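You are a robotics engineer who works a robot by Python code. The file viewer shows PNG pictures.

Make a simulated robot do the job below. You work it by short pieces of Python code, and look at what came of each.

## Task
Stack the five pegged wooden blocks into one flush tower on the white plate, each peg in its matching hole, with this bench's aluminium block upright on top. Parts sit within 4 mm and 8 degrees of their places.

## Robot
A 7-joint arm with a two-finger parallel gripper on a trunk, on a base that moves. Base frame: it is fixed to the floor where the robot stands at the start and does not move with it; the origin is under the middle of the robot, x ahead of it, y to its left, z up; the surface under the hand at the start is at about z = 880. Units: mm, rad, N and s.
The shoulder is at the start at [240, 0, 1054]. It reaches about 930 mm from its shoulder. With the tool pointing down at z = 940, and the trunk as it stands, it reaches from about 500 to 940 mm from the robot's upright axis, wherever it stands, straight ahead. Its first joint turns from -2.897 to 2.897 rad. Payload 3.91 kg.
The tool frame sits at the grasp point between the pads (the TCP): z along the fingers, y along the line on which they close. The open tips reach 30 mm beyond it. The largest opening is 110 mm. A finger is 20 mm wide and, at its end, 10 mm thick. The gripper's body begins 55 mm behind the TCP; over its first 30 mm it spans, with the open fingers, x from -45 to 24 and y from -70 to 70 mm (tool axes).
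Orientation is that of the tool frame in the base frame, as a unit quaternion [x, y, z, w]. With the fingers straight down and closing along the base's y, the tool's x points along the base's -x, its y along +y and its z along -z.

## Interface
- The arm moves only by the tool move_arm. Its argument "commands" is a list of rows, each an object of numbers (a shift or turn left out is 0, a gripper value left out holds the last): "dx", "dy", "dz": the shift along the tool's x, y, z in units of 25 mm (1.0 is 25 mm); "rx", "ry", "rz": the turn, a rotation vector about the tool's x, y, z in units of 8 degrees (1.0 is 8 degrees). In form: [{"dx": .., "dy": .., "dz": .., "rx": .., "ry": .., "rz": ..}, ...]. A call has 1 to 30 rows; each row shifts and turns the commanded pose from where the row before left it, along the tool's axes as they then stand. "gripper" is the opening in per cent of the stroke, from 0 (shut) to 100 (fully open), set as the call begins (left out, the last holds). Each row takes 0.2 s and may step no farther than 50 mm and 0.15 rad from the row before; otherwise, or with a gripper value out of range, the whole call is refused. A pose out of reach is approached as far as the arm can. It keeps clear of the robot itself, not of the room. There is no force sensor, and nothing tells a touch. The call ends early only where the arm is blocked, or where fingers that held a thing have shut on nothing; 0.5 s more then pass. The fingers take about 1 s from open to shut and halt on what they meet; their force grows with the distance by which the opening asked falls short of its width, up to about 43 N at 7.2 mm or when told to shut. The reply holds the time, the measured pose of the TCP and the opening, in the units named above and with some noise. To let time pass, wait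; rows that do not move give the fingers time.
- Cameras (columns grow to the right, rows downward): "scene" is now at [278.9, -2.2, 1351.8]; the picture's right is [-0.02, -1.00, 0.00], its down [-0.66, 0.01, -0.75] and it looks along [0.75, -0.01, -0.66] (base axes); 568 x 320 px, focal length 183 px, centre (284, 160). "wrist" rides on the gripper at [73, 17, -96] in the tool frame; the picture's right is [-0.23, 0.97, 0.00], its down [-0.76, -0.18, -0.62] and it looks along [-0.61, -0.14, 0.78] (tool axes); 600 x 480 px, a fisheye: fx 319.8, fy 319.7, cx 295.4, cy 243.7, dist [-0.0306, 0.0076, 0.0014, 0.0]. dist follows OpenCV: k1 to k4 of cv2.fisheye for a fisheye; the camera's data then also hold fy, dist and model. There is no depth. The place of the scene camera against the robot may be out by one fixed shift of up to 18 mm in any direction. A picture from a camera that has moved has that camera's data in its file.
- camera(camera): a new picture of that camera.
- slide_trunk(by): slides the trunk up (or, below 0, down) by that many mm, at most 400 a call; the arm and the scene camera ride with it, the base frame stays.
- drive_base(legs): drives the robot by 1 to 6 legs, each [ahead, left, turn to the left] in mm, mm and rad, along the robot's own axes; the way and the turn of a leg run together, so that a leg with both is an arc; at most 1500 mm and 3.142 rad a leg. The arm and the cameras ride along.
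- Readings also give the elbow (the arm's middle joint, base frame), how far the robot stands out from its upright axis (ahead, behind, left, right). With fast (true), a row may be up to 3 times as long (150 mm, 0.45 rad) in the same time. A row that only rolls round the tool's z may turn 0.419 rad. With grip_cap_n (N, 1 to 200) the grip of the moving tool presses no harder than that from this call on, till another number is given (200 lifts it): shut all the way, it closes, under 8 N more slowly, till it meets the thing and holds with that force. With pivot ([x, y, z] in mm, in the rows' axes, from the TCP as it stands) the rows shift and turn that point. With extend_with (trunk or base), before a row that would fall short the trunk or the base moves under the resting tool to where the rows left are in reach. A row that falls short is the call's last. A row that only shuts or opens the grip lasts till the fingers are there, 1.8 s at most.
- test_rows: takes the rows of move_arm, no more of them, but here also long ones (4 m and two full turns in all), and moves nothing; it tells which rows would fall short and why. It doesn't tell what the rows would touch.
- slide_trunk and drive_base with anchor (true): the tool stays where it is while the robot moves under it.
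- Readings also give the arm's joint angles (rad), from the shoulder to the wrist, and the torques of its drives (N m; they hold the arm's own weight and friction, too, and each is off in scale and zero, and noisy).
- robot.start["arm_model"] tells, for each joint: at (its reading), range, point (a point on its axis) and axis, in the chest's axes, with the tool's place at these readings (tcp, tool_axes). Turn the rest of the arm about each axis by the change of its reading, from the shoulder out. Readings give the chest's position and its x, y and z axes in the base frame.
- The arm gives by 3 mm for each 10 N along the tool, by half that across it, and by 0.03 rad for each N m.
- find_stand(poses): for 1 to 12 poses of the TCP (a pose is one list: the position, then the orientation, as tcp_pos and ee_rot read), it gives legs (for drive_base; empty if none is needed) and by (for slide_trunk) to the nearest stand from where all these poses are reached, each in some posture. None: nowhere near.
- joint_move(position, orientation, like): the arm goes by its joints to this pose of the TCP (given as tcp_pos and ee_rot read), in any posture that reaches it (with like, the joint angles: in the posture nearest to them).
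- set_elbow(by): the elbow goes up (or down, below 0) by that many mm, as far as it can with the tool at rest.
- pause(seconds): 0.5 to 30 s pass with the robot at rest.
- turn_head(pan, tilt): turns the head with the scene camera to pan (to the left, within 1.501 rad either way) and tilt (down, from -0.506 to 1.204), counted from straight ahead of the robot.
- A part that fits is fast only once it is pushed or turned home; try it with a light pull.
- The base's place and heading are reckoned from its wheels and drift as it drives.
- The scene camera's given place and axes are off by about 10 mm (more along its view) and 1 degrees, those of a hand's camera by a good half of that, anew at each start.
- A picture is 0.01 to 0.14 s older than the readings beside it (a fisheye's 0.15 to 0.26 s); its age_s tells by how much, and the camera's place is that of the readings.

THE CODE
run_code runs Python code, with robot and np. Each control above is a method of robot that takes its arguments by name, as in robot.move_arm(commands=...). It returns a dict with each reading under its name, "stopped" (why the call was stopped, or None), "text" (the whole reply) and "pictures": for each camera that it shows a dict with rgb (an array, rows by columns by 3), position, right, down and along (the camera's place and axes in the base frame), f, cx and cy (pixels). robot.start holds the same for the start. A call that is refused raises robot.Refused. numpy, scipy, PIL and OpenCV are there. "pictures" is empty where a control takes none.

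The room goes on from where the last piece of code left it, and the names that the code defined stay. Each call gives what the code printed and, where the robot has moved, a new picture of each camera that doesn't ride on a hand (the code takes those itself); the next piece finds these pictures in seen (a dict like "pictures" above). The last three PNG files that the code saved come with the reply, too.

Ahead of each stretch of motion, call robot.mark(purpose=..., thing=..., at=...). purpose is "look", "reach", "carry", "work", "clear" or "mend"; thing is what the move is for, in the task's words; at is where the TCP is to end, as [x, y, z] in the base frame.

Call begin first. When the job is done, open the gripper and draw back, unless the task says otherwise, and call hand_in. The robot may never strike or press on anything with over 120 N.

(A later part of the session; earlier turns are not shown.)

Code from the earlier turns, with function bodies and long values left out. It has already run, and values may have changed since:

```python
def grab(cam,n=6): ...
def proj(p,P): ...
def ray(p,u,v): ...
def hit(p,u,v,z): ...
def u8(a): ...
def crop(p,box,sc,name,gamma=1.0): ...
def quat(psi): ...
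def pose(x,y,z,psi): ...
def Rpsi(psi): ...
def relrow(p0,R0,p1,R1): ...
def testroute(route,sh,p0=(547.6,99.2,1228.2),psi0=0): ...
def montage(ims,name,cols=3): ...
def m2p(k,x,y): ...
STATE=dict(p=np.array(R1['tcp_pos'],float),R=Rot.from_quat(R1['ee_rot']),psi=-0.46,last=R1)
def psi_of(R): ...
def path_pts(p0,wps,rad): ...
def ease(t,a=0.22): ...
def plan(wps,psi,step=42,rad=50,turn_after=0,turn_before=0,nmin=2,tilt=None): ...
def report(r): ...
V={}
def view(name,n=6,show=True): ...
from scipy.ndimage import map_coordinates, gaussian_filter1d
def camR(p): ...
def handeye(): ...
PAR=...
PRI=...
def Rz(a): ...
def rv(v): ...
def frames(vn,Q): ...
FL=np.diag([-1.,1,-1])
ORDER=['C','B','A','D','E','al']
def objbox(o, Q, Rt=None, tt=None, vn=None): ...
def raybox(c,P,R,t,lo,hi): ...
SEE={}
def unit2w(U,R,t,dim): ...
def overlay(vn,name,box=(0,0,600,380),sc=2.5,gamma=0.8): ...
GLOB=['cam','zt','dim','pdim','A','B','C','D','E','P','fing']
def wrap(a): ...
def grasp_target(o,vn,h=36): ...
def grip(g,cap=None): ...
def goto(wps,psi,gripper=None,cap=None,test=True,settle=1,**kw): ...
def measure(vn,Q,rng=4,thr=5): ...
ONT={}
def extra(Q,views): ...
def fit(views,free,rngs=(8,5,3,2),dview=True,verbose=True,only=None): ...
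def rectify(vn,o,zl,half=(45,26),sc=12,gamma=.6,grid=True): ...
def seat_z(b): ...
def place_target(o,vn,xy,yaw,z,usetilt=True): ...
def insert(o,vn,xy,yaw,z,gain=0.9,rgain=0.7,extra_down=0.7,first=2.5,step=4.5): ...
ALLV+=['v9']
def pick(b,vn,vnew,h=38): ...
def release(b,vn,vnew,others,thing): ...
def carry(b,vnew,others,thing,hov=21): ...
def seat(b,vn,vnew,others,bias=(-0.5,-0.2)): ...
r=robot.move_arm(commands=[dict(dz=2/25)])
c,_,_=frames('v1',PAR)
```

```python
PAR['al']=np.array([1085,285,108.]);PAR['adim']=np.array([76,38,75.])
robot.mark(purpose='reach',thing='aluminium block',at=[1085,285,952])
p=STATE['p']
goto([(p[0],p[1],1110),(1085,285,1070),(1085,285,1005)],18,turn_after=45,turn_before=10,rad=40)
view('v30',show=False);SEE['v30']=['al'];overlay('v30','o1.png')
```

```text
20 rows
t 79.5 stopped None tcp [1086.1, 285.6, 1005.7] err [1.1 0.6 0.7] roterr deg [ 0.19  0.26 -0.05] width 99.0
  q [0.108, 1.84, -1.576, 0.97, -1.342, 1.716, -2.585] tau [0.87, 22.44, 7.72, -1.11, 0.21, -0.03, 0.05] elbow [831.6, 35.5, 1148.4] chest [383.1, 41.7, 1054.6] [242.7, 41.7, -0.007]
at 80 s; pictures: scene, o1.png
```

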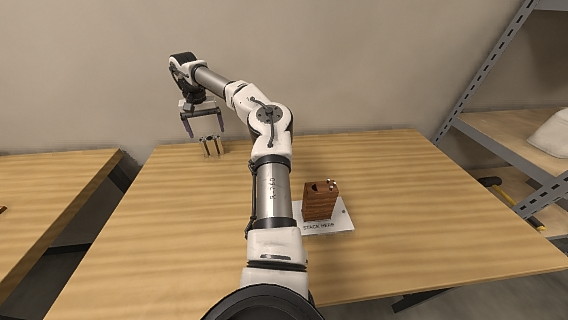

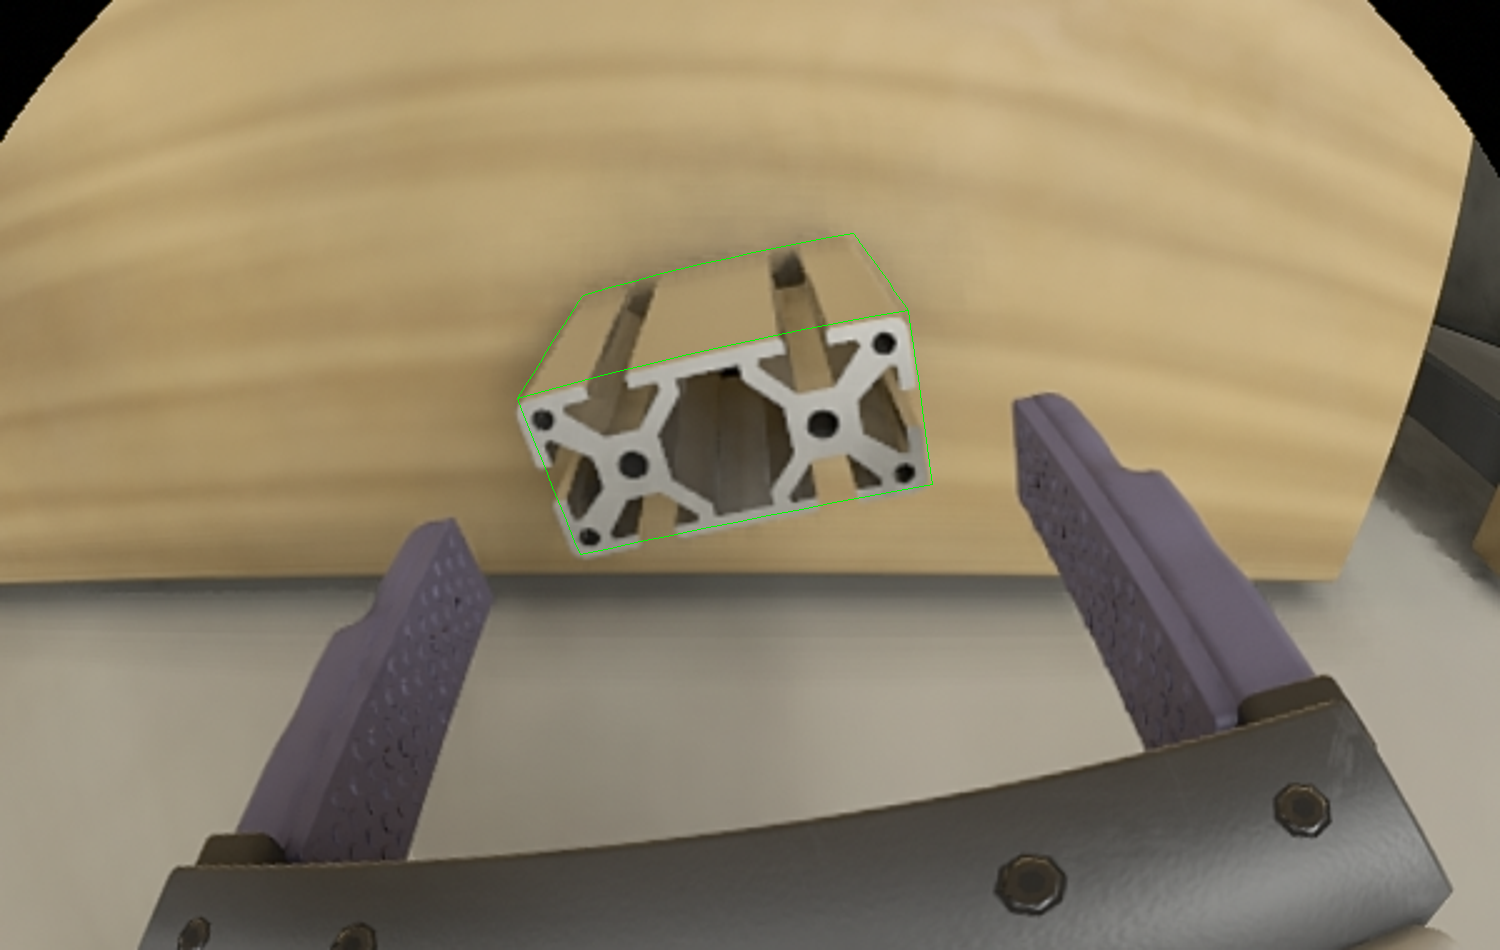

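```python
def al_samples(cl):
    # in units of nominal 76.2 x 38.1, z unit -1..1
    S=[]
    def seg(a,b,n):
        a=np.array(a,float);b=np.array(b,float)
        for t in np.linspace(0,1,n): S.append((a+(b-a)*t,a+(b-a)*(t+.01)))
    for sy in(-1,1):
        seg((-13,sy*19.05,1),(13,sy*19.05,1),12)
        for sx in(-1,1):
            seg((sx*25,sy*19.05,1),(sx*33.5,sy*19.05,1),5);seg((sx*38.1,sy*6,1),(sx*38.1,sy*14.5,1),5)
    sy=np.sign(cl[1])
    for x in(-23.1,-15,15,23.1): seg((x,sy*19.05,-.85),(x,sy*19.05,.85),10)
    for sx in(-1,1):
        for a in np.arange(12)*np.pi/6: S.append((np.array([sx*19.05+3.3*np.cos(a),3.3*np.sin(a),1]),np.array([sx*19.05+3.3*np.cos(a+.02),3.3*np.sin(a+.02),1])))
    if ALBOT:
        seg((-13,sy*19.05,-1),(13,sy*19.05,-1),12)
        for sx in(-1,1): seg((sx*25,sy*19.05,-1),(sx*33.5,sy*19.05,-1),4)
    S=np.array(S)/[38.1,19.05,1];return S[:,0],S[:,1]
ALBOT=True
_measure2=measure
def measure(vn,Q,rng=4,thr=5):
    out=_measure2(vn,Q,rng,thr);c,Rt,tt=frames(vn,Q);img=V[vn]['rgb']
    for o in SEE[vn]:
        if o[:2]!='al' or vn=='v1':continue
        R,t,dim=objbox(o,Q,Rt,tt,vn);U,U2=al_samples((c['position']-t)@R)
        uv=proj(c,unit2w(U,R,t,dim));tg=proj(c,unit2w(U2,R,t,dim))-uv;tg/=np.linalg.norm(tg,axis=1)[:,None];nr=np.stack([-tg[:,1],tg[:,0]],1);res=[];rg=rng+.5
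        for i in range(len(U)):
            ss=np.arange(-rg-1.5,rg+1.51,.25)
            pts=uv[i]+ss[:,None,None]*nr[i]+np.arange(-1,1.1,1)[None,:,None]*tg[i]-0.5
            pr=np.stack([map_coordinates(img[...,k],[pts[...,1],pts[...,0]],order=1,mode='nearest').mean(1) for k in range(3)],1)
            g=np.linalg.norm(gaussian_filter1d(pr,2.2,axis=0,order=1,mode='nearest'),axis=1)*4
            sc=g*np.exp(-.5*(ss/(rg*0.9))**2);pk=np.r_[False,(g[1:-1]>g[:-2])&(g[1:-1]>=g[2:]),False]&(np.abs(ss)<=rg)
            if not pk.any():continue
            j=np.argmax(sc*pk)
            if g[j]<thr:continue
            dj=.5*(g[j-1]-g[j+1])/(g[j-1]-2*g[j]+g[j+1]);res.append(np.r_[U[i],uv[i]+nr[i]*(ss[j]+dj*.25),nr[i],min(1,g[j]/20)])
        out[o]=np.array(res)
    return out
c,_,_=frames('v30',PAR)
for z in (953,955,957):
    a=hit(c,634/2.5,465/2.5,z);b=hit(c,823/2.5,424/2.5,z);print(z,(a+b)/2,np.linalg.norm(a-b),np.degrees(np.arctan2(*(b-a)[[1,0]])))
a=hit(c,634/2.5,465/2.5,954);b=hit(c,823/2.5,424/2.5,954)
PAR['al']=np.r_[((a+b)/2)[:2],np.degrees(np.arctan2(*(b-a)[[1,0]]))];PAR['adim']=np.array([76.,38,75.4]);PRI['adim']=(np.array([76.1,38.05,75.5]),np.array([1,.5,2.]))
fit(['v30'],['al','adim'],rngs=(2.5,1.5,1.5));overlay('v30','o1.png',box=(190,80,400,240),sc=6)
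rectify('v30','al',0,sc=12,gamma=.9).save('r.png')
print(grasp_target('al','v30',73))
```

```text
953 [1086.52816079  284.40875232  953.        ] 38.45196790328705 108.26235408542362
955 [1085.54246347  284.35292408  955.        ] 37.90915807574236 108.26235408542351
957 [1084.55676615  284.29709584  957.        ] 37.36634824819762 108.26235408542341
cost 13.3
al [1085.59  284.25  108.09] +- [0.84 0.7  0.21]
adim [76.23 38.08 75.96] +- [0.52 0.28 0.96]
d_v30 [ 0.   -0.   -0.04 -0.03  0.06 -0.  ] +- [0.6  0.6  0.58 0.1  0.11 0.15]
{'v30:al': (138, 0.24)}
(array([1084.37024707,  283.5149221 ,  950.92573501]), np.float64(18.207764907053104))
at 80 s; pictures: o1.png, r.png
```

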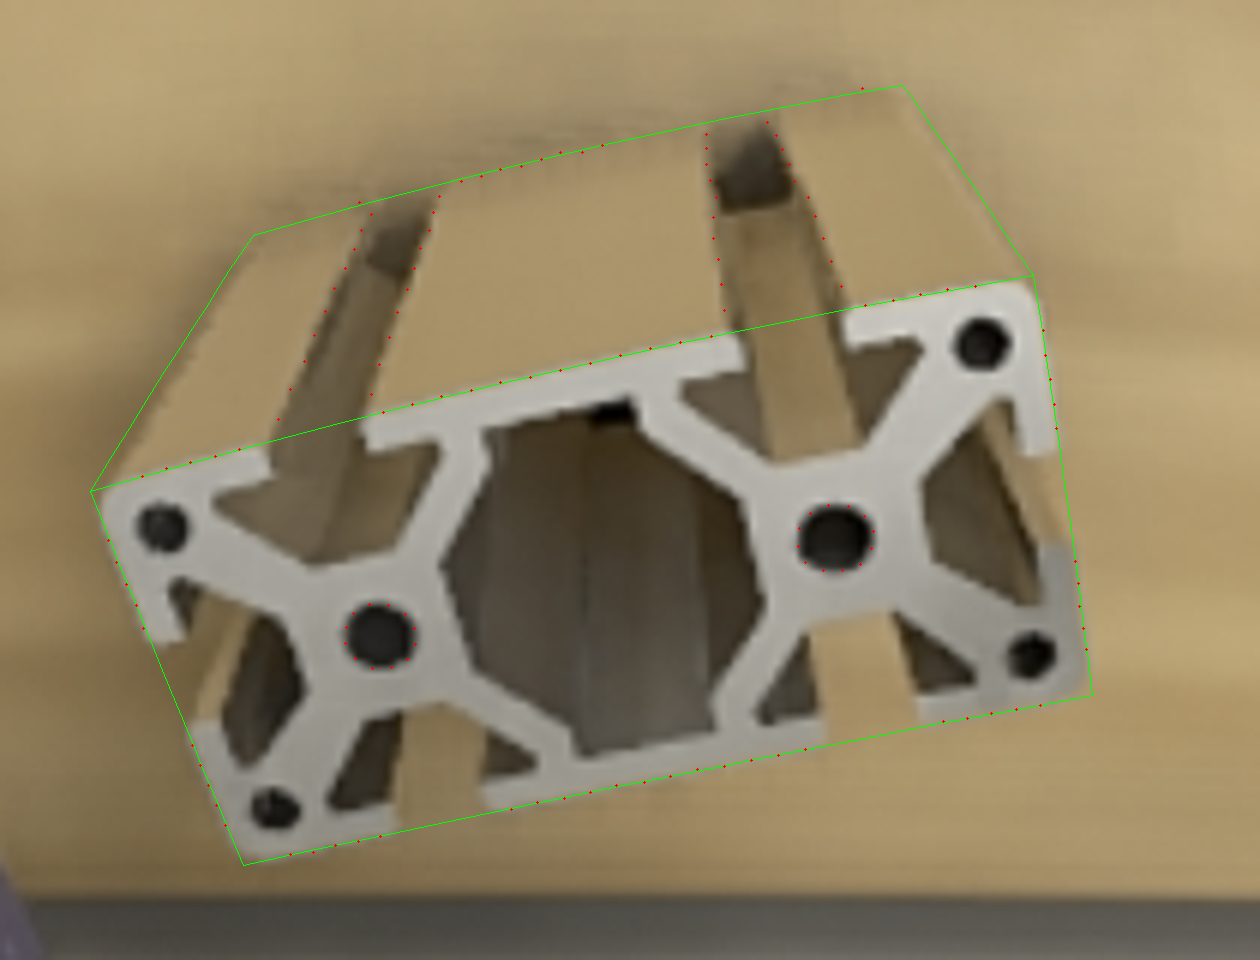

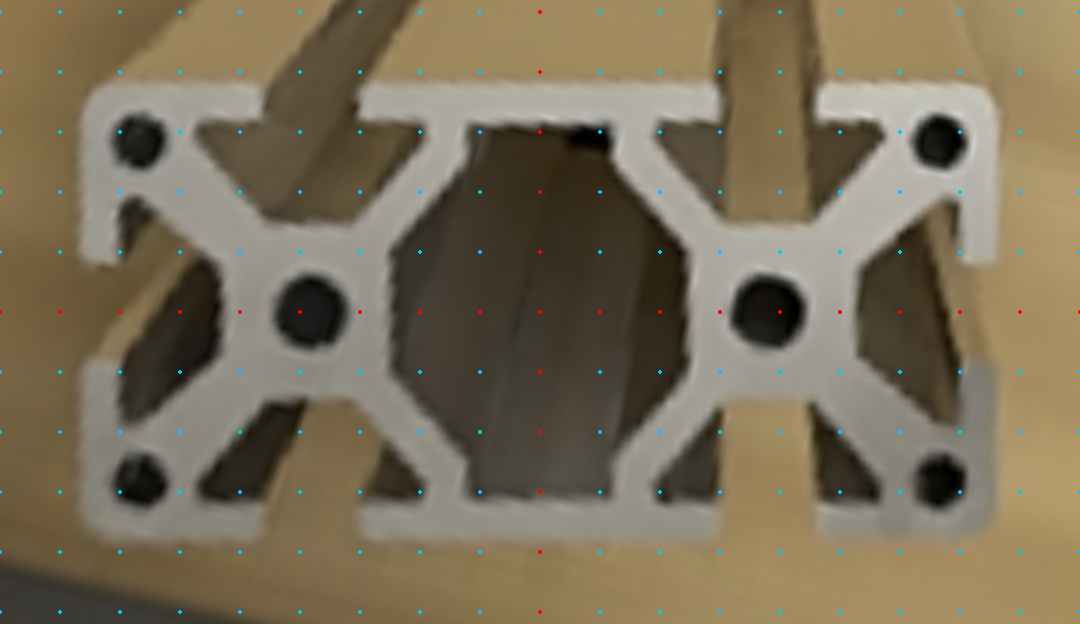

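```python
p,ps=grasp_target('al','v30',71);p[:2]=STATE['p'][:2]+0.8*(p[:2]-STATE['p'][:2])
goto([p],ps,step=20,settle=0);r=grip(0,cap=42)
assert 72<r['width']<78
view('v31',show=False);PAR['al_h']=np.array([0,0,90,-71,0,0.]);SEE['v31']=['al_h'];ONT['v31']='al_h'
c,Rt,tt=frames('v31',PAR);l=FL@Rt.T@(np.r_[PAR['al'][:2],PAR['zt'][0]]-tt);PAR['al_h'][[0,3]]=l[[0,2]]
fit(['v31'],['al_h'],rngs=(4,2.5,1.5));overlay('v31','o0.png',box=(150,80,450,360),sc=4)
h=PAR['al_h'];e=PAR['E_s'];z=seat_z('al')+1-h[3]+1;psi=wrap(e[2]+180-h[2]);assert abs(psi-4.5)<3 and abs(h[3]+71)<4
xy=e[:2]-(Rz(psi)@np.array([h[0],h[1],0]))[:2]+[0,-0.5]
robot.mark(purpose='carry',thing='aluminium block',at=[round(xy[0]),round(xy[1]),round(z)])
p=STATE['p']
goto([(p[0],p[1],1030),(900,70,z+65),(xy[0],xy[1],z+65),(xy[0],xy[1],z+25)],psi,turn_after=35,turn_before=20,rad=50,step=38)
view('v32',show=False);SEE['v32']=['al_h']+[x+'_s' for x in ORDER[:5]]+['P'];overlay('v32','o1.png',box=(150,20,450,360),sc=3.5)
```

```text
4 rows
t 80.8 stopped None tcp [1084.6, 283.7, 949.7] err [ 0.1 -0.1  0.8] roterr deg [ 0.19  0.26 -0.26] width 99.0
  q [0.15, 1.768, -1.607, 1.068, -1.377, 1.634, -2.543] tau [0.47, 22.89, 8.29, -0.94, 0.2, 0.07, -0.02] elbow [837.3, 20.6, 1124.8] chest [383.0, 41.6, 1054.6] [242.8, 41.6, -0.007]
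t 82.1 stopped None tcp [1084.5, 283.9, 950.0] err [0.  0.1 1.1] roterr deg [ 0.32  0.17 -0.26] width 75.9
  q [0.15, 1.768, -1.607, 1.068, -1.377, 1.634, -2.543] tau [0.58, 22.08, 8.2, -1.24, 0.15, 0.0, -0.02] elbow [837.3, 20.6, 1124.8] chest [383.0, 41.7, 1054.6] [242.7, 41.6, -0.007]
cost 15.8
al_h [  2.88  -0.16  90.21 -70.88  -0.07  -0.04] +- [0.21 0.16 0.17 0.16 0.14 0.15]
d_v31 [ 0.    0.    0.51 -0.    0.01  0.  ] +- [0.6  0.6  0.26 0.11 0.11 0.15]
{'v31:al_h': (125, 0.3)}
22 rows
t 86.7 stopped None tcp [779.4, -80.1, 1111.0] err [ 0.1  0.6 -1.7] roterr deg [ 0.12 -0.11  0.32] width 75.9
  q [1.571, 1.913, -0.965, 2.121, -0.939, 1.852, -2.471] tau [-0.12, 12.15, 7.42, -4.28, 0.01, 0.1, -0.04] elbow [510.3, -290.7, 1192.5] chest [383.1, 41.7, 1054.1] [242.7, 41.6, -0.007]
at 87 s; pictures: scene, o0.png, o1.png
```

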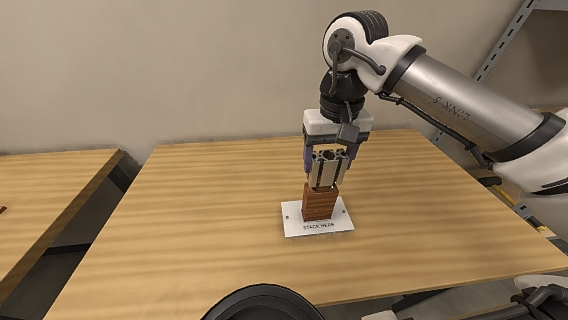

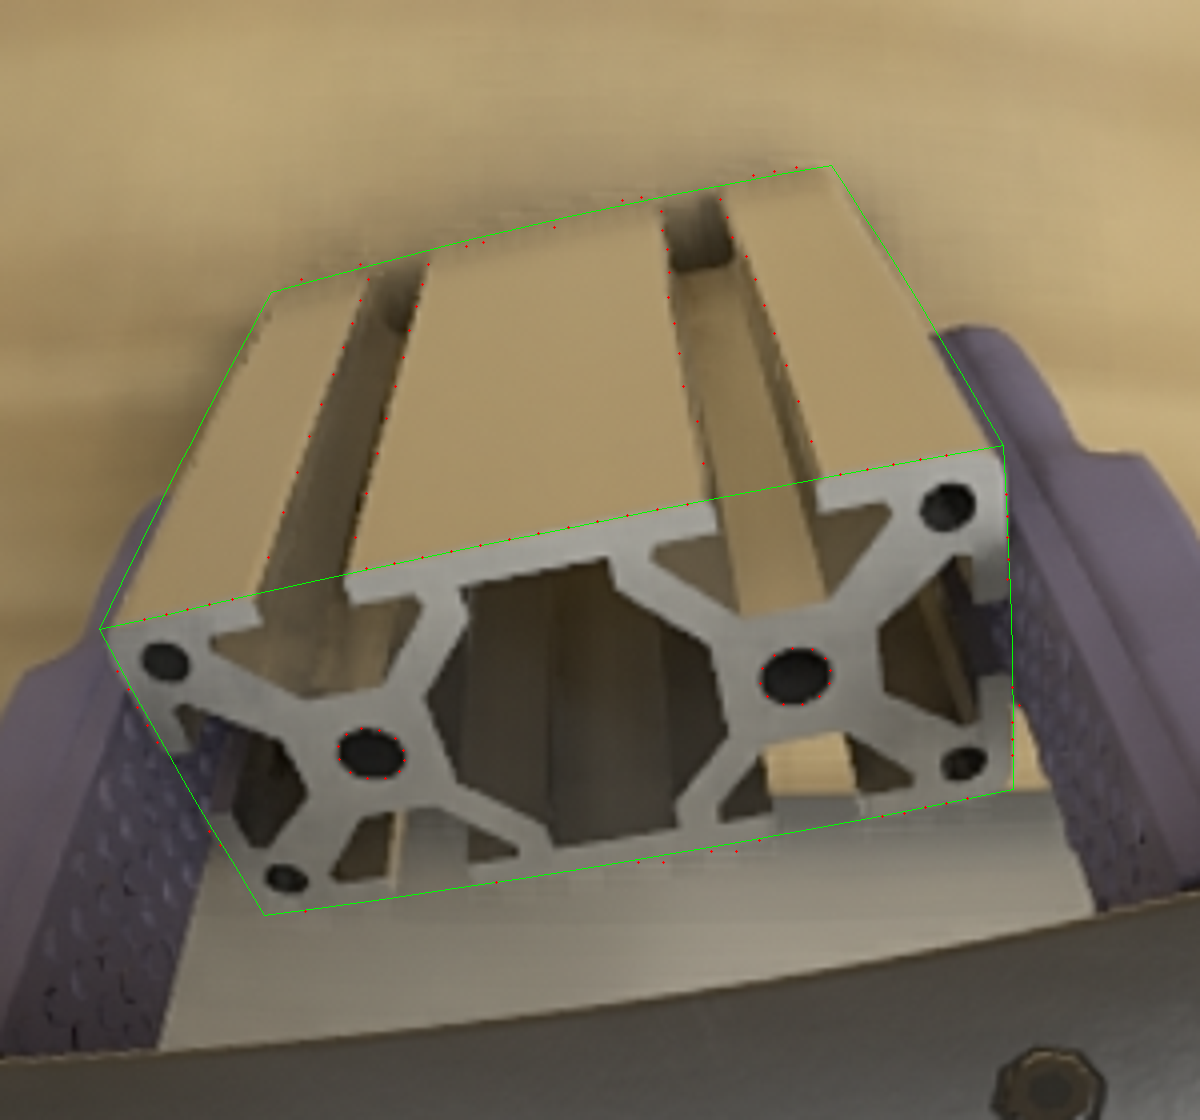

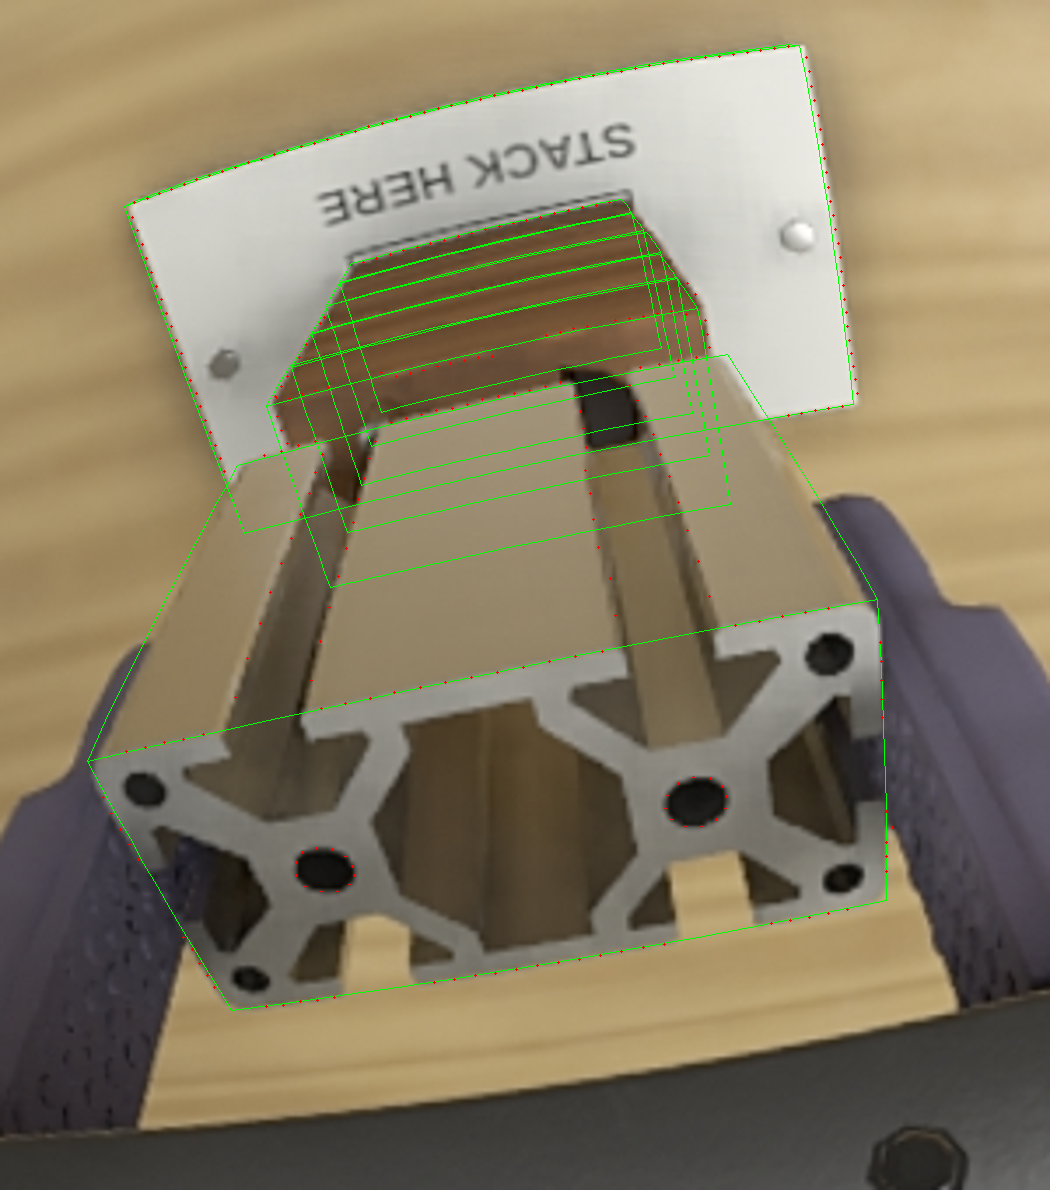

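```python
_als=al_samples
def al_samples(cl):
    U,U2=_als(cl)
    for A in (U,U2):
        x=A[:,0]*38.1;y=A[:,1]*19.05;cx=np.sign(x)*19.05;m=np.hypot(x-cx,y)<3.5
        A[m,0]=(cx[m]+(x[m]-cx[m])*3.1/3.3)/38.1;A[m,1]*=3.1/3.3
    return U,U2
ALLV+=['v30','v31','v32'];GLOB+=['al','adim','al_h']
fit(ALLV,GLOB,rngs=(3,1.5,1.5));overlay('v32','o1.png',box=(190,50,400,200),sc=6)
e=PAR['E_s'];place_target('al_h','v32',e[:2],e[2]+180,seat_z('al'))
for vn in ['v30','v31']:
    c,Rt,tt=frames(vn,PAR);print(vn,tt,V[vn]['tcp'])
print(objbox('al_h',PAR,Rt,tt)[1],PAR['al'])
crop(V['v32'],(190,50,400,200),6,'a.png',0.65)
```

```text
cost 269.6
cam [ 0.83 -0.68  8.14  0.32  0.04  0.15] +- [0.17 0.48 0.7  0.04 0.05 0.04]
zt [878.6] +- [0.8]
dim [76.02 37.85 24.91] +- [0.09 0.06 0.04]
pdim [189.35 109.31  11.79] +- [0.22 0.14 0.11]
A [ 726.58  202.58 -117.5 ] +- [0.34 0.35 0.18]
B [871.46 350.8    5.35] +- [0.36 0.41 0.14]
C [986.59 197.56 115.11] +- [0.3  0.31 0.11]
D [ 932.74 -334.2   -36.5 ] +- [0.35 0.39 0.14]
E [ 811.84 -275.88  137.75] +- [0.29 0.31 0.09]
P [780.95 -80.24  94.5 ] +- [0.23 0.2  0.06]
fing [ 0.33  9.67 29.97] +- [0.29 0.39 0.5 ]
C_h [ -0.04  -0.18 -89.93 -39.18   0.14   0.  ] +- [0.23 0.11 0.1  0.79 0.14 0.11]
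C_s [781.69 -79.96 -84.93] +- [0.23 0.2  0.08]
B_h [ -1.17  -0.33  90.23 -37.05  -0.13  -0.34] +- [0.23 0.11 0.12 0.79 0.16 0.12]
B_s [781.98 -80.03  95.03] +- [0.23 0.19 0.13]
A_h [  0.63  -0.24 -90.02 -38.43  -0.12  -0.12] +- [0.23 0.11 0.12 0.79 0.16 0.12]
A_s [782.26 -79.57 -85.42] +- [0.24 0.19 0.13]
D_h [ -0.17  -0.11  90.12 -37.87   0.28  -0.3 ] +- [0.23 0.11 0.12 0.79 0.16 0.12]
D_s [782.48 -79.88  94.45] +- [0.25 0.2  0.13]
E_h [  0.9   -0.22 -89.86 -39.07   0.24  -0.08] +- [0.23 0.11 0.12 0.79 0.17 0.13]
E_s [782.18 -79.98 -85.61] +- [0.27 0.21 0.16]
al [1084.96  284.21  108.11] +- [0.76 0.7  0.21]
adim [75.64 37.72 76.88] +- [0.27 0.17 0.38]
al_h [  2.25  -0.01  90.27 -70.87   0.05  -0.12] +- [0.3  0.14 0.12 0.89 0.1  0.11]
d_v26 [-0.    0.   -0.64  0.03 -0.07  0.  ] +- [0.6  0.6  0.28 0.11 0.11 0.15]
d_v27 [-0.47  0.26 -0.17 -0.03  0.02  0.02] +- [0.32 0.29 0.24 0.06 0.07 0.06]
d_v29 [ 0.5  -0.25 -1.39 -0.07  0.03  0.02] +- [0.29 0.26 0.21 0.06 0.07 0.06]
d_v30 [-0.    0.   -0.26 -0.03  0.08  0.  ] +- [0.6  0.6  0.49 0.1  0.11 0.15]
d_v31 [-0.    0.    0.48 -0.05  0.02 -0.  ] +- [0.6  0.6  0.42 0.1  0.1  0.15]
d_v32 [ 0.15 -0.6   0.07 -0.08  0.    0.02] +- [0.39 0.36 0.32 0.06 0.07 0.08]
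{'v31:al_h': (123, 0.22), 'v32:C_s': (19, 0.13), 'v32:D_s': (2, 0.35), 'v32:E_s': (35, 0.21), 'v32:P': (98, 0.1), 'v32:al_h': (148, 0.14)}
block at [ 782.75  -80.66 1040.47] to go [ -0.58   0.69 -25.51] turn [-0.12  0.31 -0.16]
v30 [1086.18019341  285.74764339 1005.46415212] [1086.1  285.6 1005.7]
v31 [1084.11975182  284.01502007  949.41030803] [1084.5  283.9  950. ]
[1086.27202961  284.72962348  878.54409364] [1084.95889527  284.2057769   108.10636633]
at 87 s; pictures: o1.png, a.png
```

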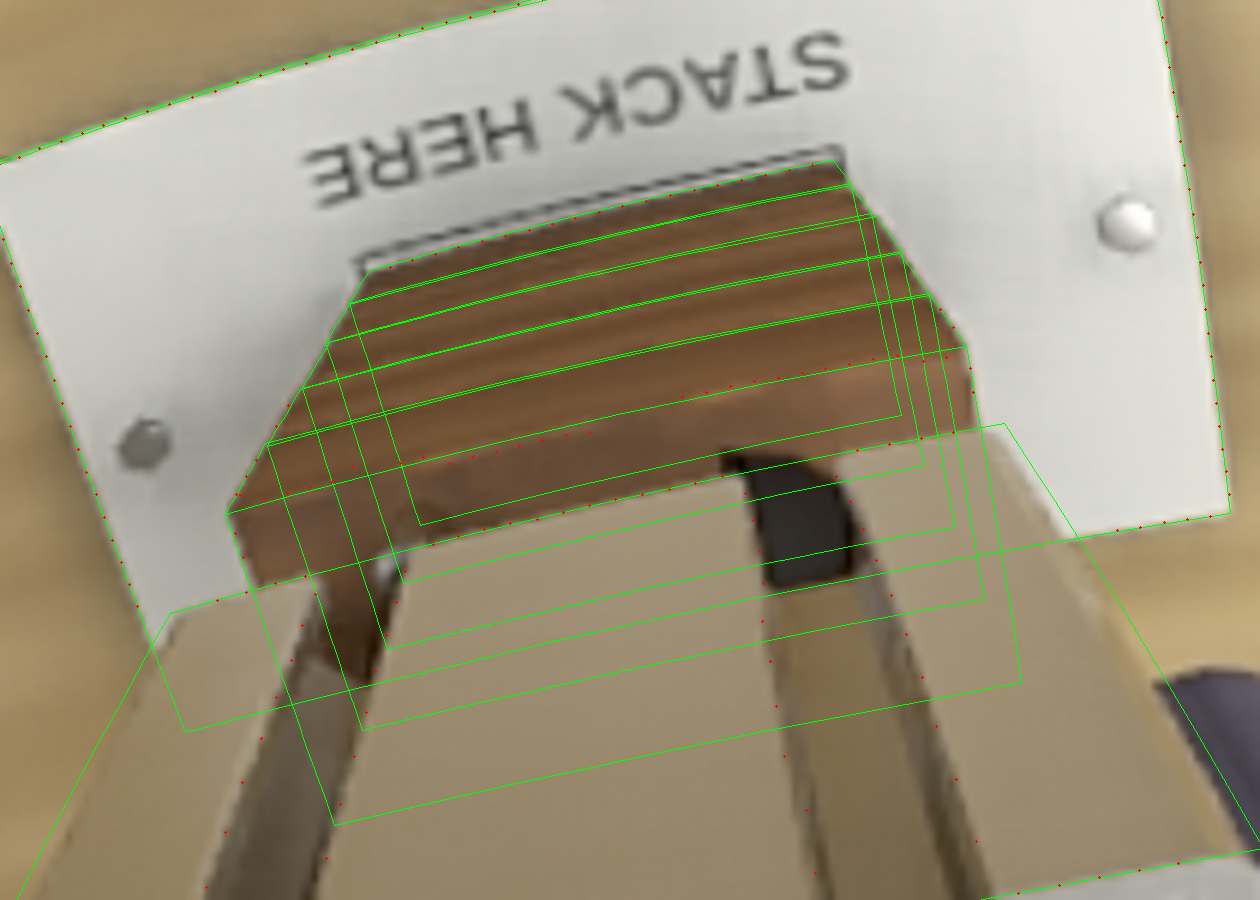

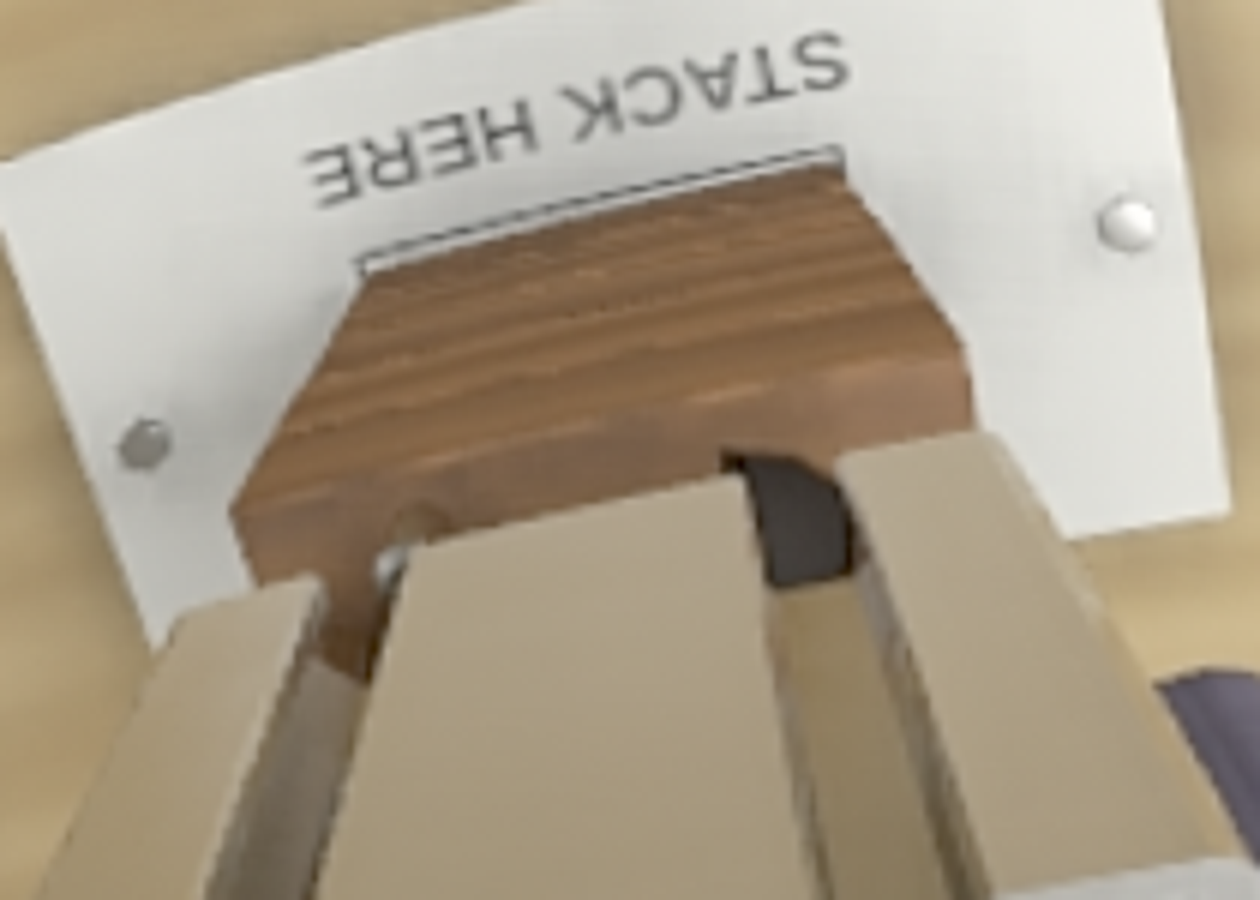

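```python
e=PAR['E_s']
insert('al_h','v32',e[:2]+[-0.35,0.1],e[2]+180,seat_z('al')+8,extra_down=0,first=5,step=4.2)
view('v33',show=False);PAR['al_h2']=PAR['al_h'].copy();SEE['v33']=['al_h2']+[x+'_s' for x in ORDER[:5]]+['P']
fit(['v33'],['al_h2'],rngs=(3,1.5,1.5));place_target('al_h2','v33',e[:2],e[2]+180,seat_z('al'))
crop(V['v33'],(190,50,400,200),6,'a.png',0.65)
```

```text
block at [ 782.75  -80.66 1040.47] to go [ -0.93   0.79 -17.51] turn [-0.12  0.31 -0.16]
t 88.0 stopped None tcp [778.0, -79.7, 1093.6] err [-0.8  0.1 -1.6] roterr deg [ 0.3   0.14 -0.15] width 75.9
  q [1.573, 1.89, -0.993, 2.157, -0.96, 1.833, -2.45] tau [0.03, 12.09, 7.53, -3.66, 0.05, -0.05, 0.04] elbow [505.8, -296.7, 1187.2] chest [383.1, 41.6, 1054.1] [242.7, 41.6, -0.007]
cost 22.0
al_h2 [  2.33  -0.01  90.26 -70.89   0.04  -0.15] +- [0.09 0.15 0.13 0.11 0.13 0.07]
d_v33 [ 0.14 -0.83 -0.39 -0.18  0.05  0.07] +- [0.39 0.38 0.26 0.07 0.08 0.07]
{'v33:C_s': (20, 0.24), 'v33:A_s': (2, 0.17), 'v33:D_s': (5, 0.23), 'v33:E_s': (29, 0.87), 'v33:P': (104, 0.08), 'v33:al_h2': (147, 0.15)}
block at [ 780.97  -79.52 1022.58] to go [ 1.21 -0.45 -7.63] turn [-0.1  -0.2   0.36]
at 88 s; pictures: scene, a.png
```

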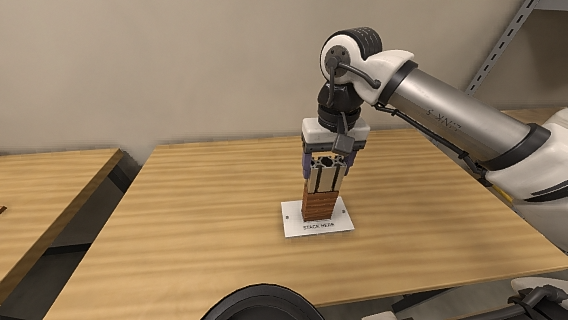

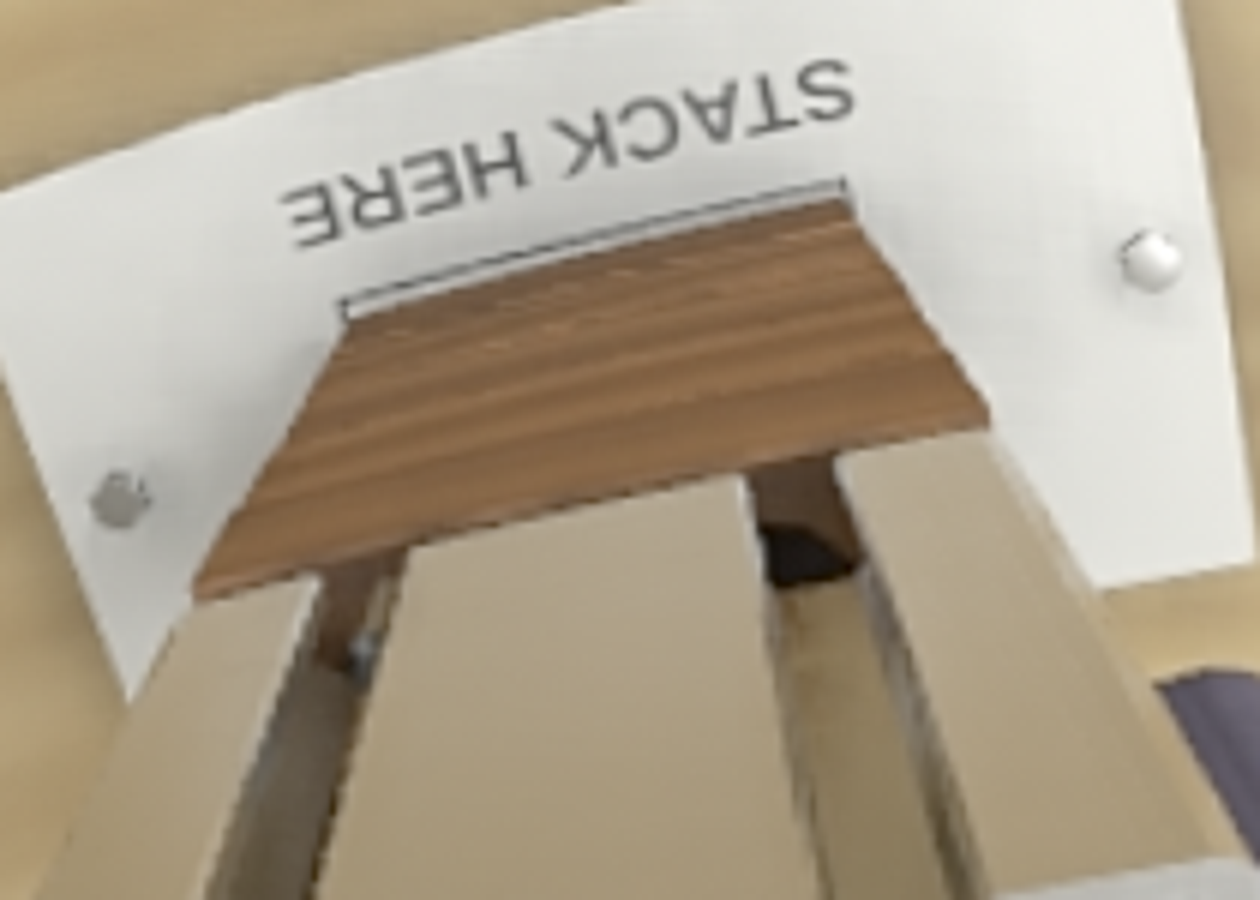

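```python
insert('al_h2','v33',e[:2]+[-0.6,0.1],e[2]+180,seat_z('al'),extra_down=1.3,first=3,step=3.2)
view('v34',show=False);SEE['v34']=['al_h2']+[x+'_s' for x in ORDER[:5]]+['P']
fit(['v34'],['al_h2'],rngs=(3,1.5,1.5));place_target('al_h2','v34',e[:2],e[2]+180,seat_z('al'))
crop(V['v34'],(190,50,400,200),6,'a.png',0.65)
```

```text
block at [ 780.97  -79.52 1022.58] to go [ 0.61 -0.35 -7.63] turn [-0.1  -0.2   0.36]
t 88.9 stopped None tcp [778.6, -80.4, 1085.1] err [-0.6 -0.4 -1.1] roterr deg [ 0.27 -0.19 -0.06] width 75.9
  q [1.574, 1.876, -1.002, 2.175, -0.979, 1.822, -2.454] tau [-0.14, 11.57, 6.3, -3.3, 0.01, -0.07, 0.01] elbow [508.4, -295.9, 1181.4] chest [383.0, 41.7, 1054.2] [242.7, 41.6, -0.007]
cost 20.4
al_h2 [  2.25   0.02  90.26 -70.87   0.07  -0.1 ] +- [0.1  0.15 0.14 0.11 0.13 0.07]
d_v34 [ 0.59  0.47  0.2   0.11 -0.07  0.01] +- [0.39 0.35 0.26 0.06 0.08 0.06]
{'v34:C_s': (21, 0.2), 'v34:B_s': (2, 0.24), 'v34:A_s': (2, 0.21), 'v34:D_s': (5, 0.62), 'v34:E_s': (6, 0.79), 'v34:P': (106, 0.1), 'v34:al_h2': (148, 0.16)}
block at [ 781.49  -79.51 1015.06] to go [ 0.68 -0.46 -0.1 ] turn [-0.27  0.35 -0.22]
at 89 s; pictures: scene, a.png
```

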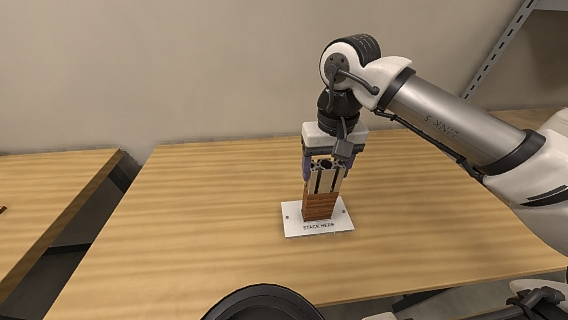

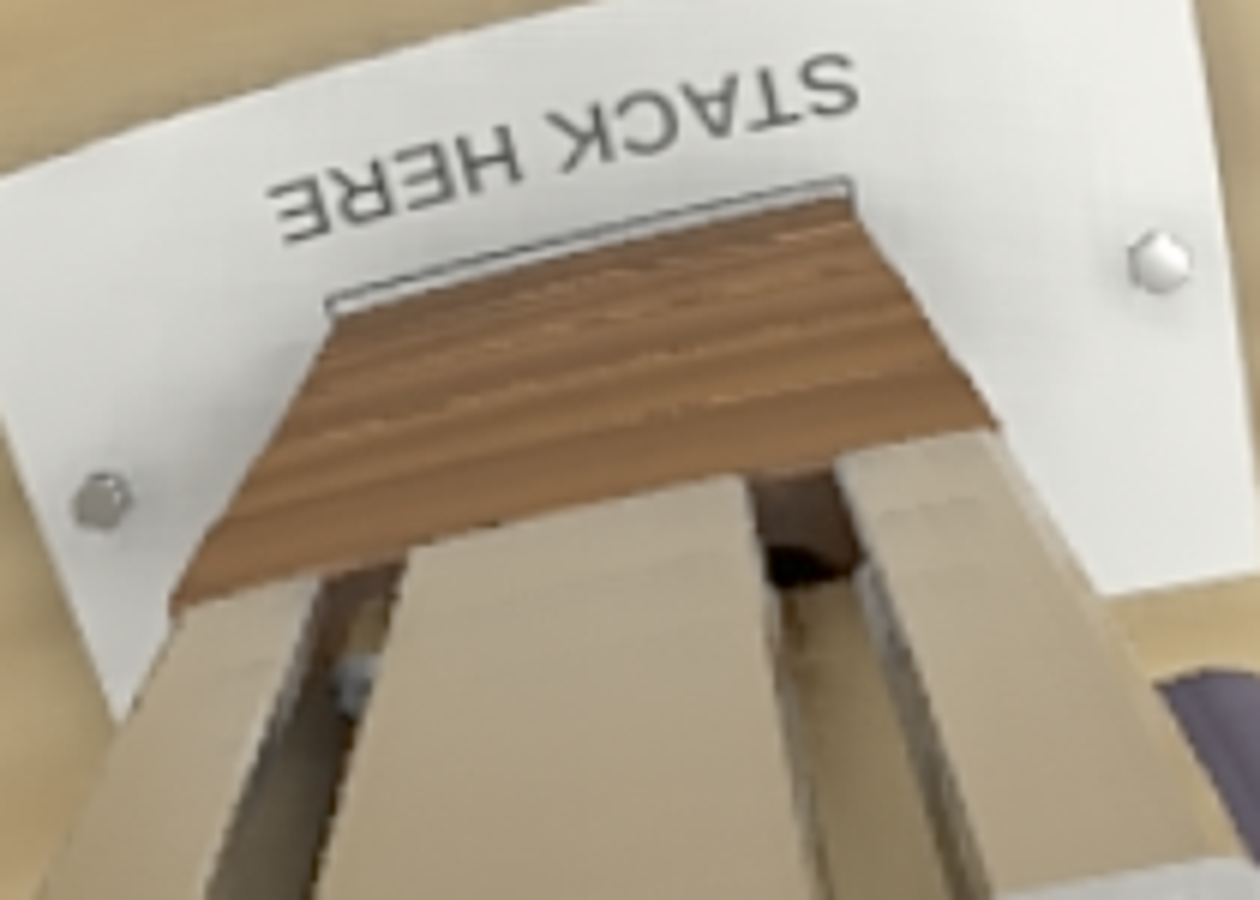

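```python
p=STATE['p'].copy()
robot.mark(purpose='clear',thing='aluminium block',at=[round(p[0])+25,round(p[1]),1205])
grip(100)
goto([(p[0],p[1],1170),(p[0]+25,p[1],1205)],STATE['psi'],step=30,rad=25)
view('v35',show=False);PAR['al_s']=np.array([781.5,-79.5,94.6,0,0,0]);SEE['v35']=[x+'_s' for x in ORDER]+['P']
fit(['v35'],['al_s'],rngs=(4,2,1.5))
for o in ORDER:
    q=PAR[o+'_s'];print(o,'offset from plate centre',(q[:2]-PAR['P'][:2]).round(1),'yaw',round((q[2]-PAR['P'][2]+90)%180-90,1))
crop(V['v35'],(130,0,450,280),3.5,'a.png',0.75)
S2=grab('scene',8);crop(S2,(255,95,385,245),7,'b.png',0.8)
```

```text
t 89.9 stopped None tcp [778.5, -80.6, 1085.2] err [-0.7 -0.6 -1. ] roterr deg [ 0.5  -0.18 -0.06] width 110.3
  q [1.574, 1.874, -1.004, 2.176, -0.981, 1.82, -2.454] tau [0.52, 11.81, 7.18, -3.41, 0.13, 0.01, -0.01] elbow [512.0, -297.5, 1177.0] chest [383.0, 41.6, 1054.1] [242.7, 41.6, -0.007]
Traceback (most recent call last):
  File "code40", line 5, in <module>
    goto([(p[0],p[1],1170),(p[0]+25,p[1],1205)],STATE['psi'],step=30,rad=25)
    ~~~~^^^^^^^^^^^^^^^^^^^^^^^^^^^^^^^^^^^^^^^^^^^^^^^^^^^^^^^^^^^^^^^^^^^^
  File "code17", line 7, in goto
    if 'every row is in reach' not in t: raise Exception('NOT MOVED '+t)
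                                         ^^^^^^^^^^^^^^^^^^^^^^^^^^^^^^^
Exception: NOT MOVED would fall short: row 5, 6 (row 5: the arm would meet the robot's body; short by 13.0 mm and 0.0 rad; another posture of the arm reaches the last pose; with extend_with the robot looks for a place from which the rows are in reach)
at 90 s; pictures: scene
```

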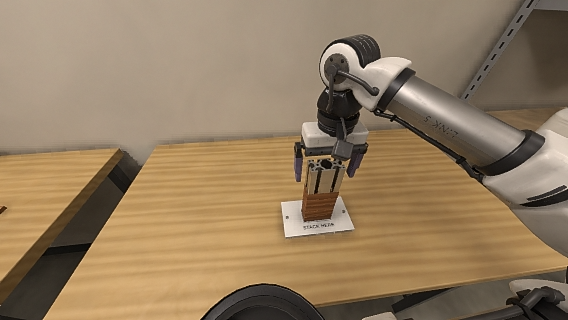

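```python
for w in [[(p[0],p[1],1160),(p[0]+70,p[1],1190)],[(p[0],p[1],1160),(p[0]+70,p[1]+50,1195)],[(p[0],p[1],1160),(p[0]+60,p[1]+90,1200)],[(p[0],p[1],1170)]]:
    rows,_,_=plan(w,STATE['psi'],step=30,rad=25);print(np.round(w[-1]),robot.test_rows(commands=rows)['text'])
```

```text
[ 849.  -80. 1190.] every row is in reach
[ 849.  -30. 1195.] every row is in reach
[ 839.   10. 1200.] every row is in reach
[ 779.  -80. 1170.] every row is in reach
at 90 s; pictures: scene
```

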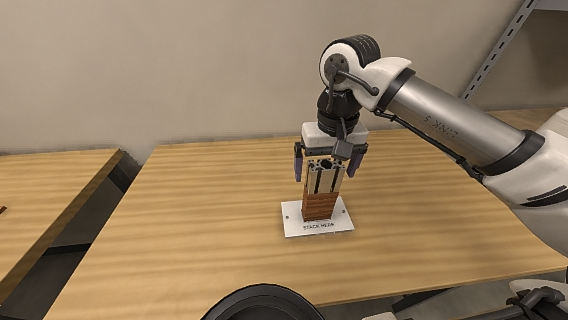

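```python
robot.mark(purpose='clear',thing='aluminium block',at=[849,-80,1190])
goto([(p[0],p[1],1160),(p[0]+70,p[1],1190)],STATE['psi'],step=30,rad=25)
view('v35',show=False);PAR['al_s']=np.array([781.5,-79.5,94.6,0,0,0]);SEE['v35']=[x+'_s' for x in ORDER]+['P']
PRI['al_s']=(PAR['al_s'].copy(),np.array([10,10,10,10,.5,.5]));ALBOT=False
fit(['v35'],['al_s'],rngs=(4,2,1.5),only=['al_s','P'])
for o in ORDER:
    q=PAR[o+'_s'];print(o,'offset from plate centre',(q[:2]-PAR['P'][:2]).round(1),'yaw',round((q[2]-PAR['P'][2]+90)%180-90,1))
crop(V['v35'],(130,0,450,280),3.5,'a.png',0.75)
S2=grab('scene',8);crop(S2,(255,95,385,245),7,'b.png',0.8)
```

```text
8 rows
t 91.7 stopped None tcp [848.9, -79.5, 1190.1] err [-0.3  0.5  0.1] roterr deg [0.23 0.01 0.06] width 110.3
  q [1.328, 2.004, -0.974, 1.756, -0.976, 2.005, -2.524] tau [0.76, 13.57, 7.67, -2.84, 0.05, -0.09, 0.0] elbow [588.8, -261.2, 1221.9] chest [383.0, 41.7, 1054.1] [242.7, 41.6, -0.007]
cost 13.2
al_s [782.05 -78.76  94.48   1.03   0.42  -0.1 ] +- [0.42 0.33 0.22 0.66 0.22 0.29]
d_v35 [-0.13  0.23 -0.61  0.05  0.05  0.03] +- [0.49 0.49 0.38 0.07 0.07 0.08]
{'v35:P': (83, 0.06), 'v35:al_s': (107, 0.14)}
C offset from plate centre [0.7 0.3] yaw 0.6
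B offset from plate centre [1.  0.2] yaw 0.5
A offset from plate centre [1.3 0.7] yaw 0.1
D offset from plate centre [1.5 0.4] yaw -0.1
E offset from plate centre [1.2 0.3] yaw -0.1
al offset from plate centre [1.1 1.5] yaw -0.0
at 92 s; pictures: scene, a.png, b.png
```

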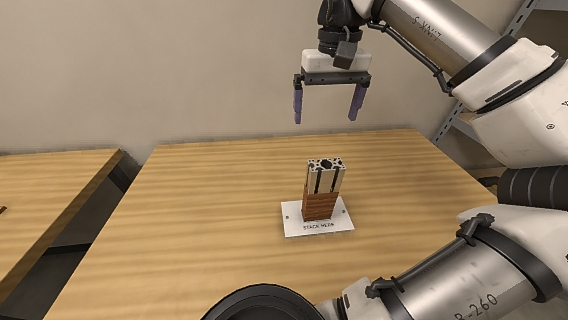

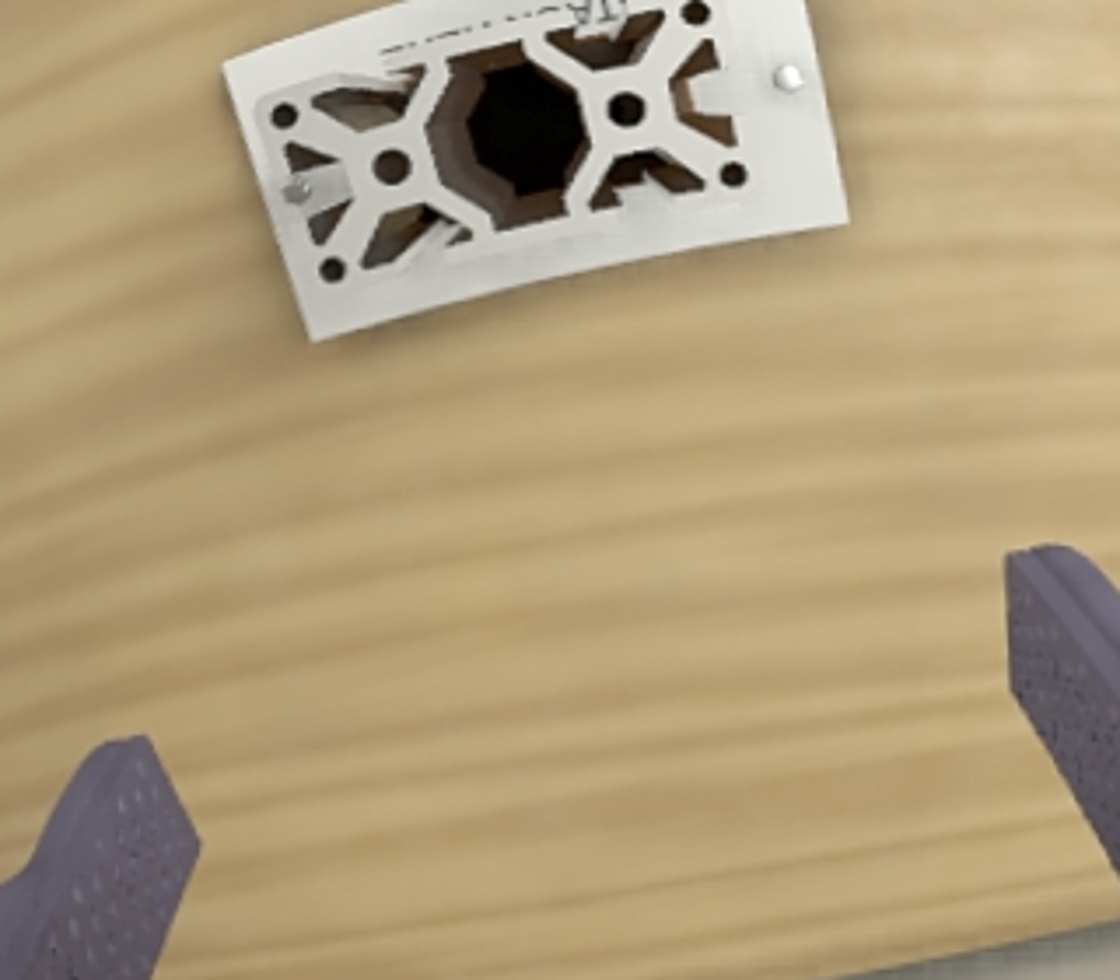

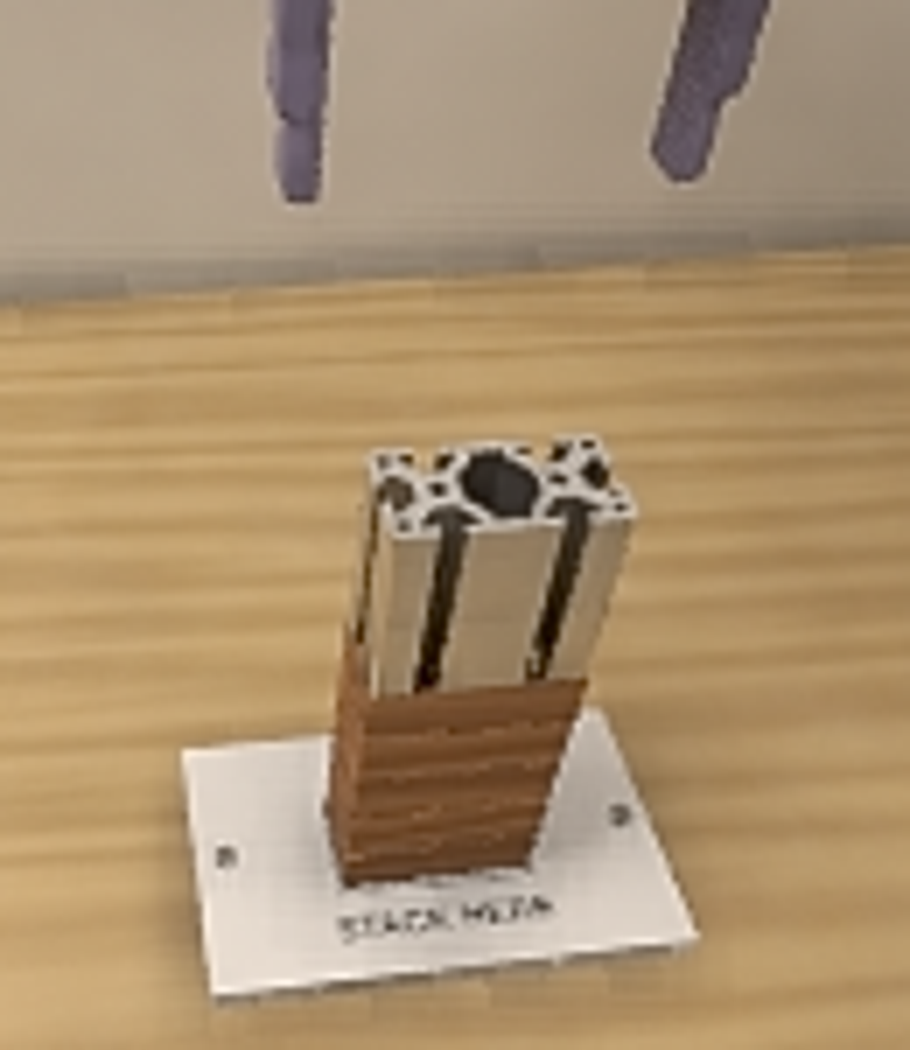

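Request:
hand_in()

```text
Handed in.
```

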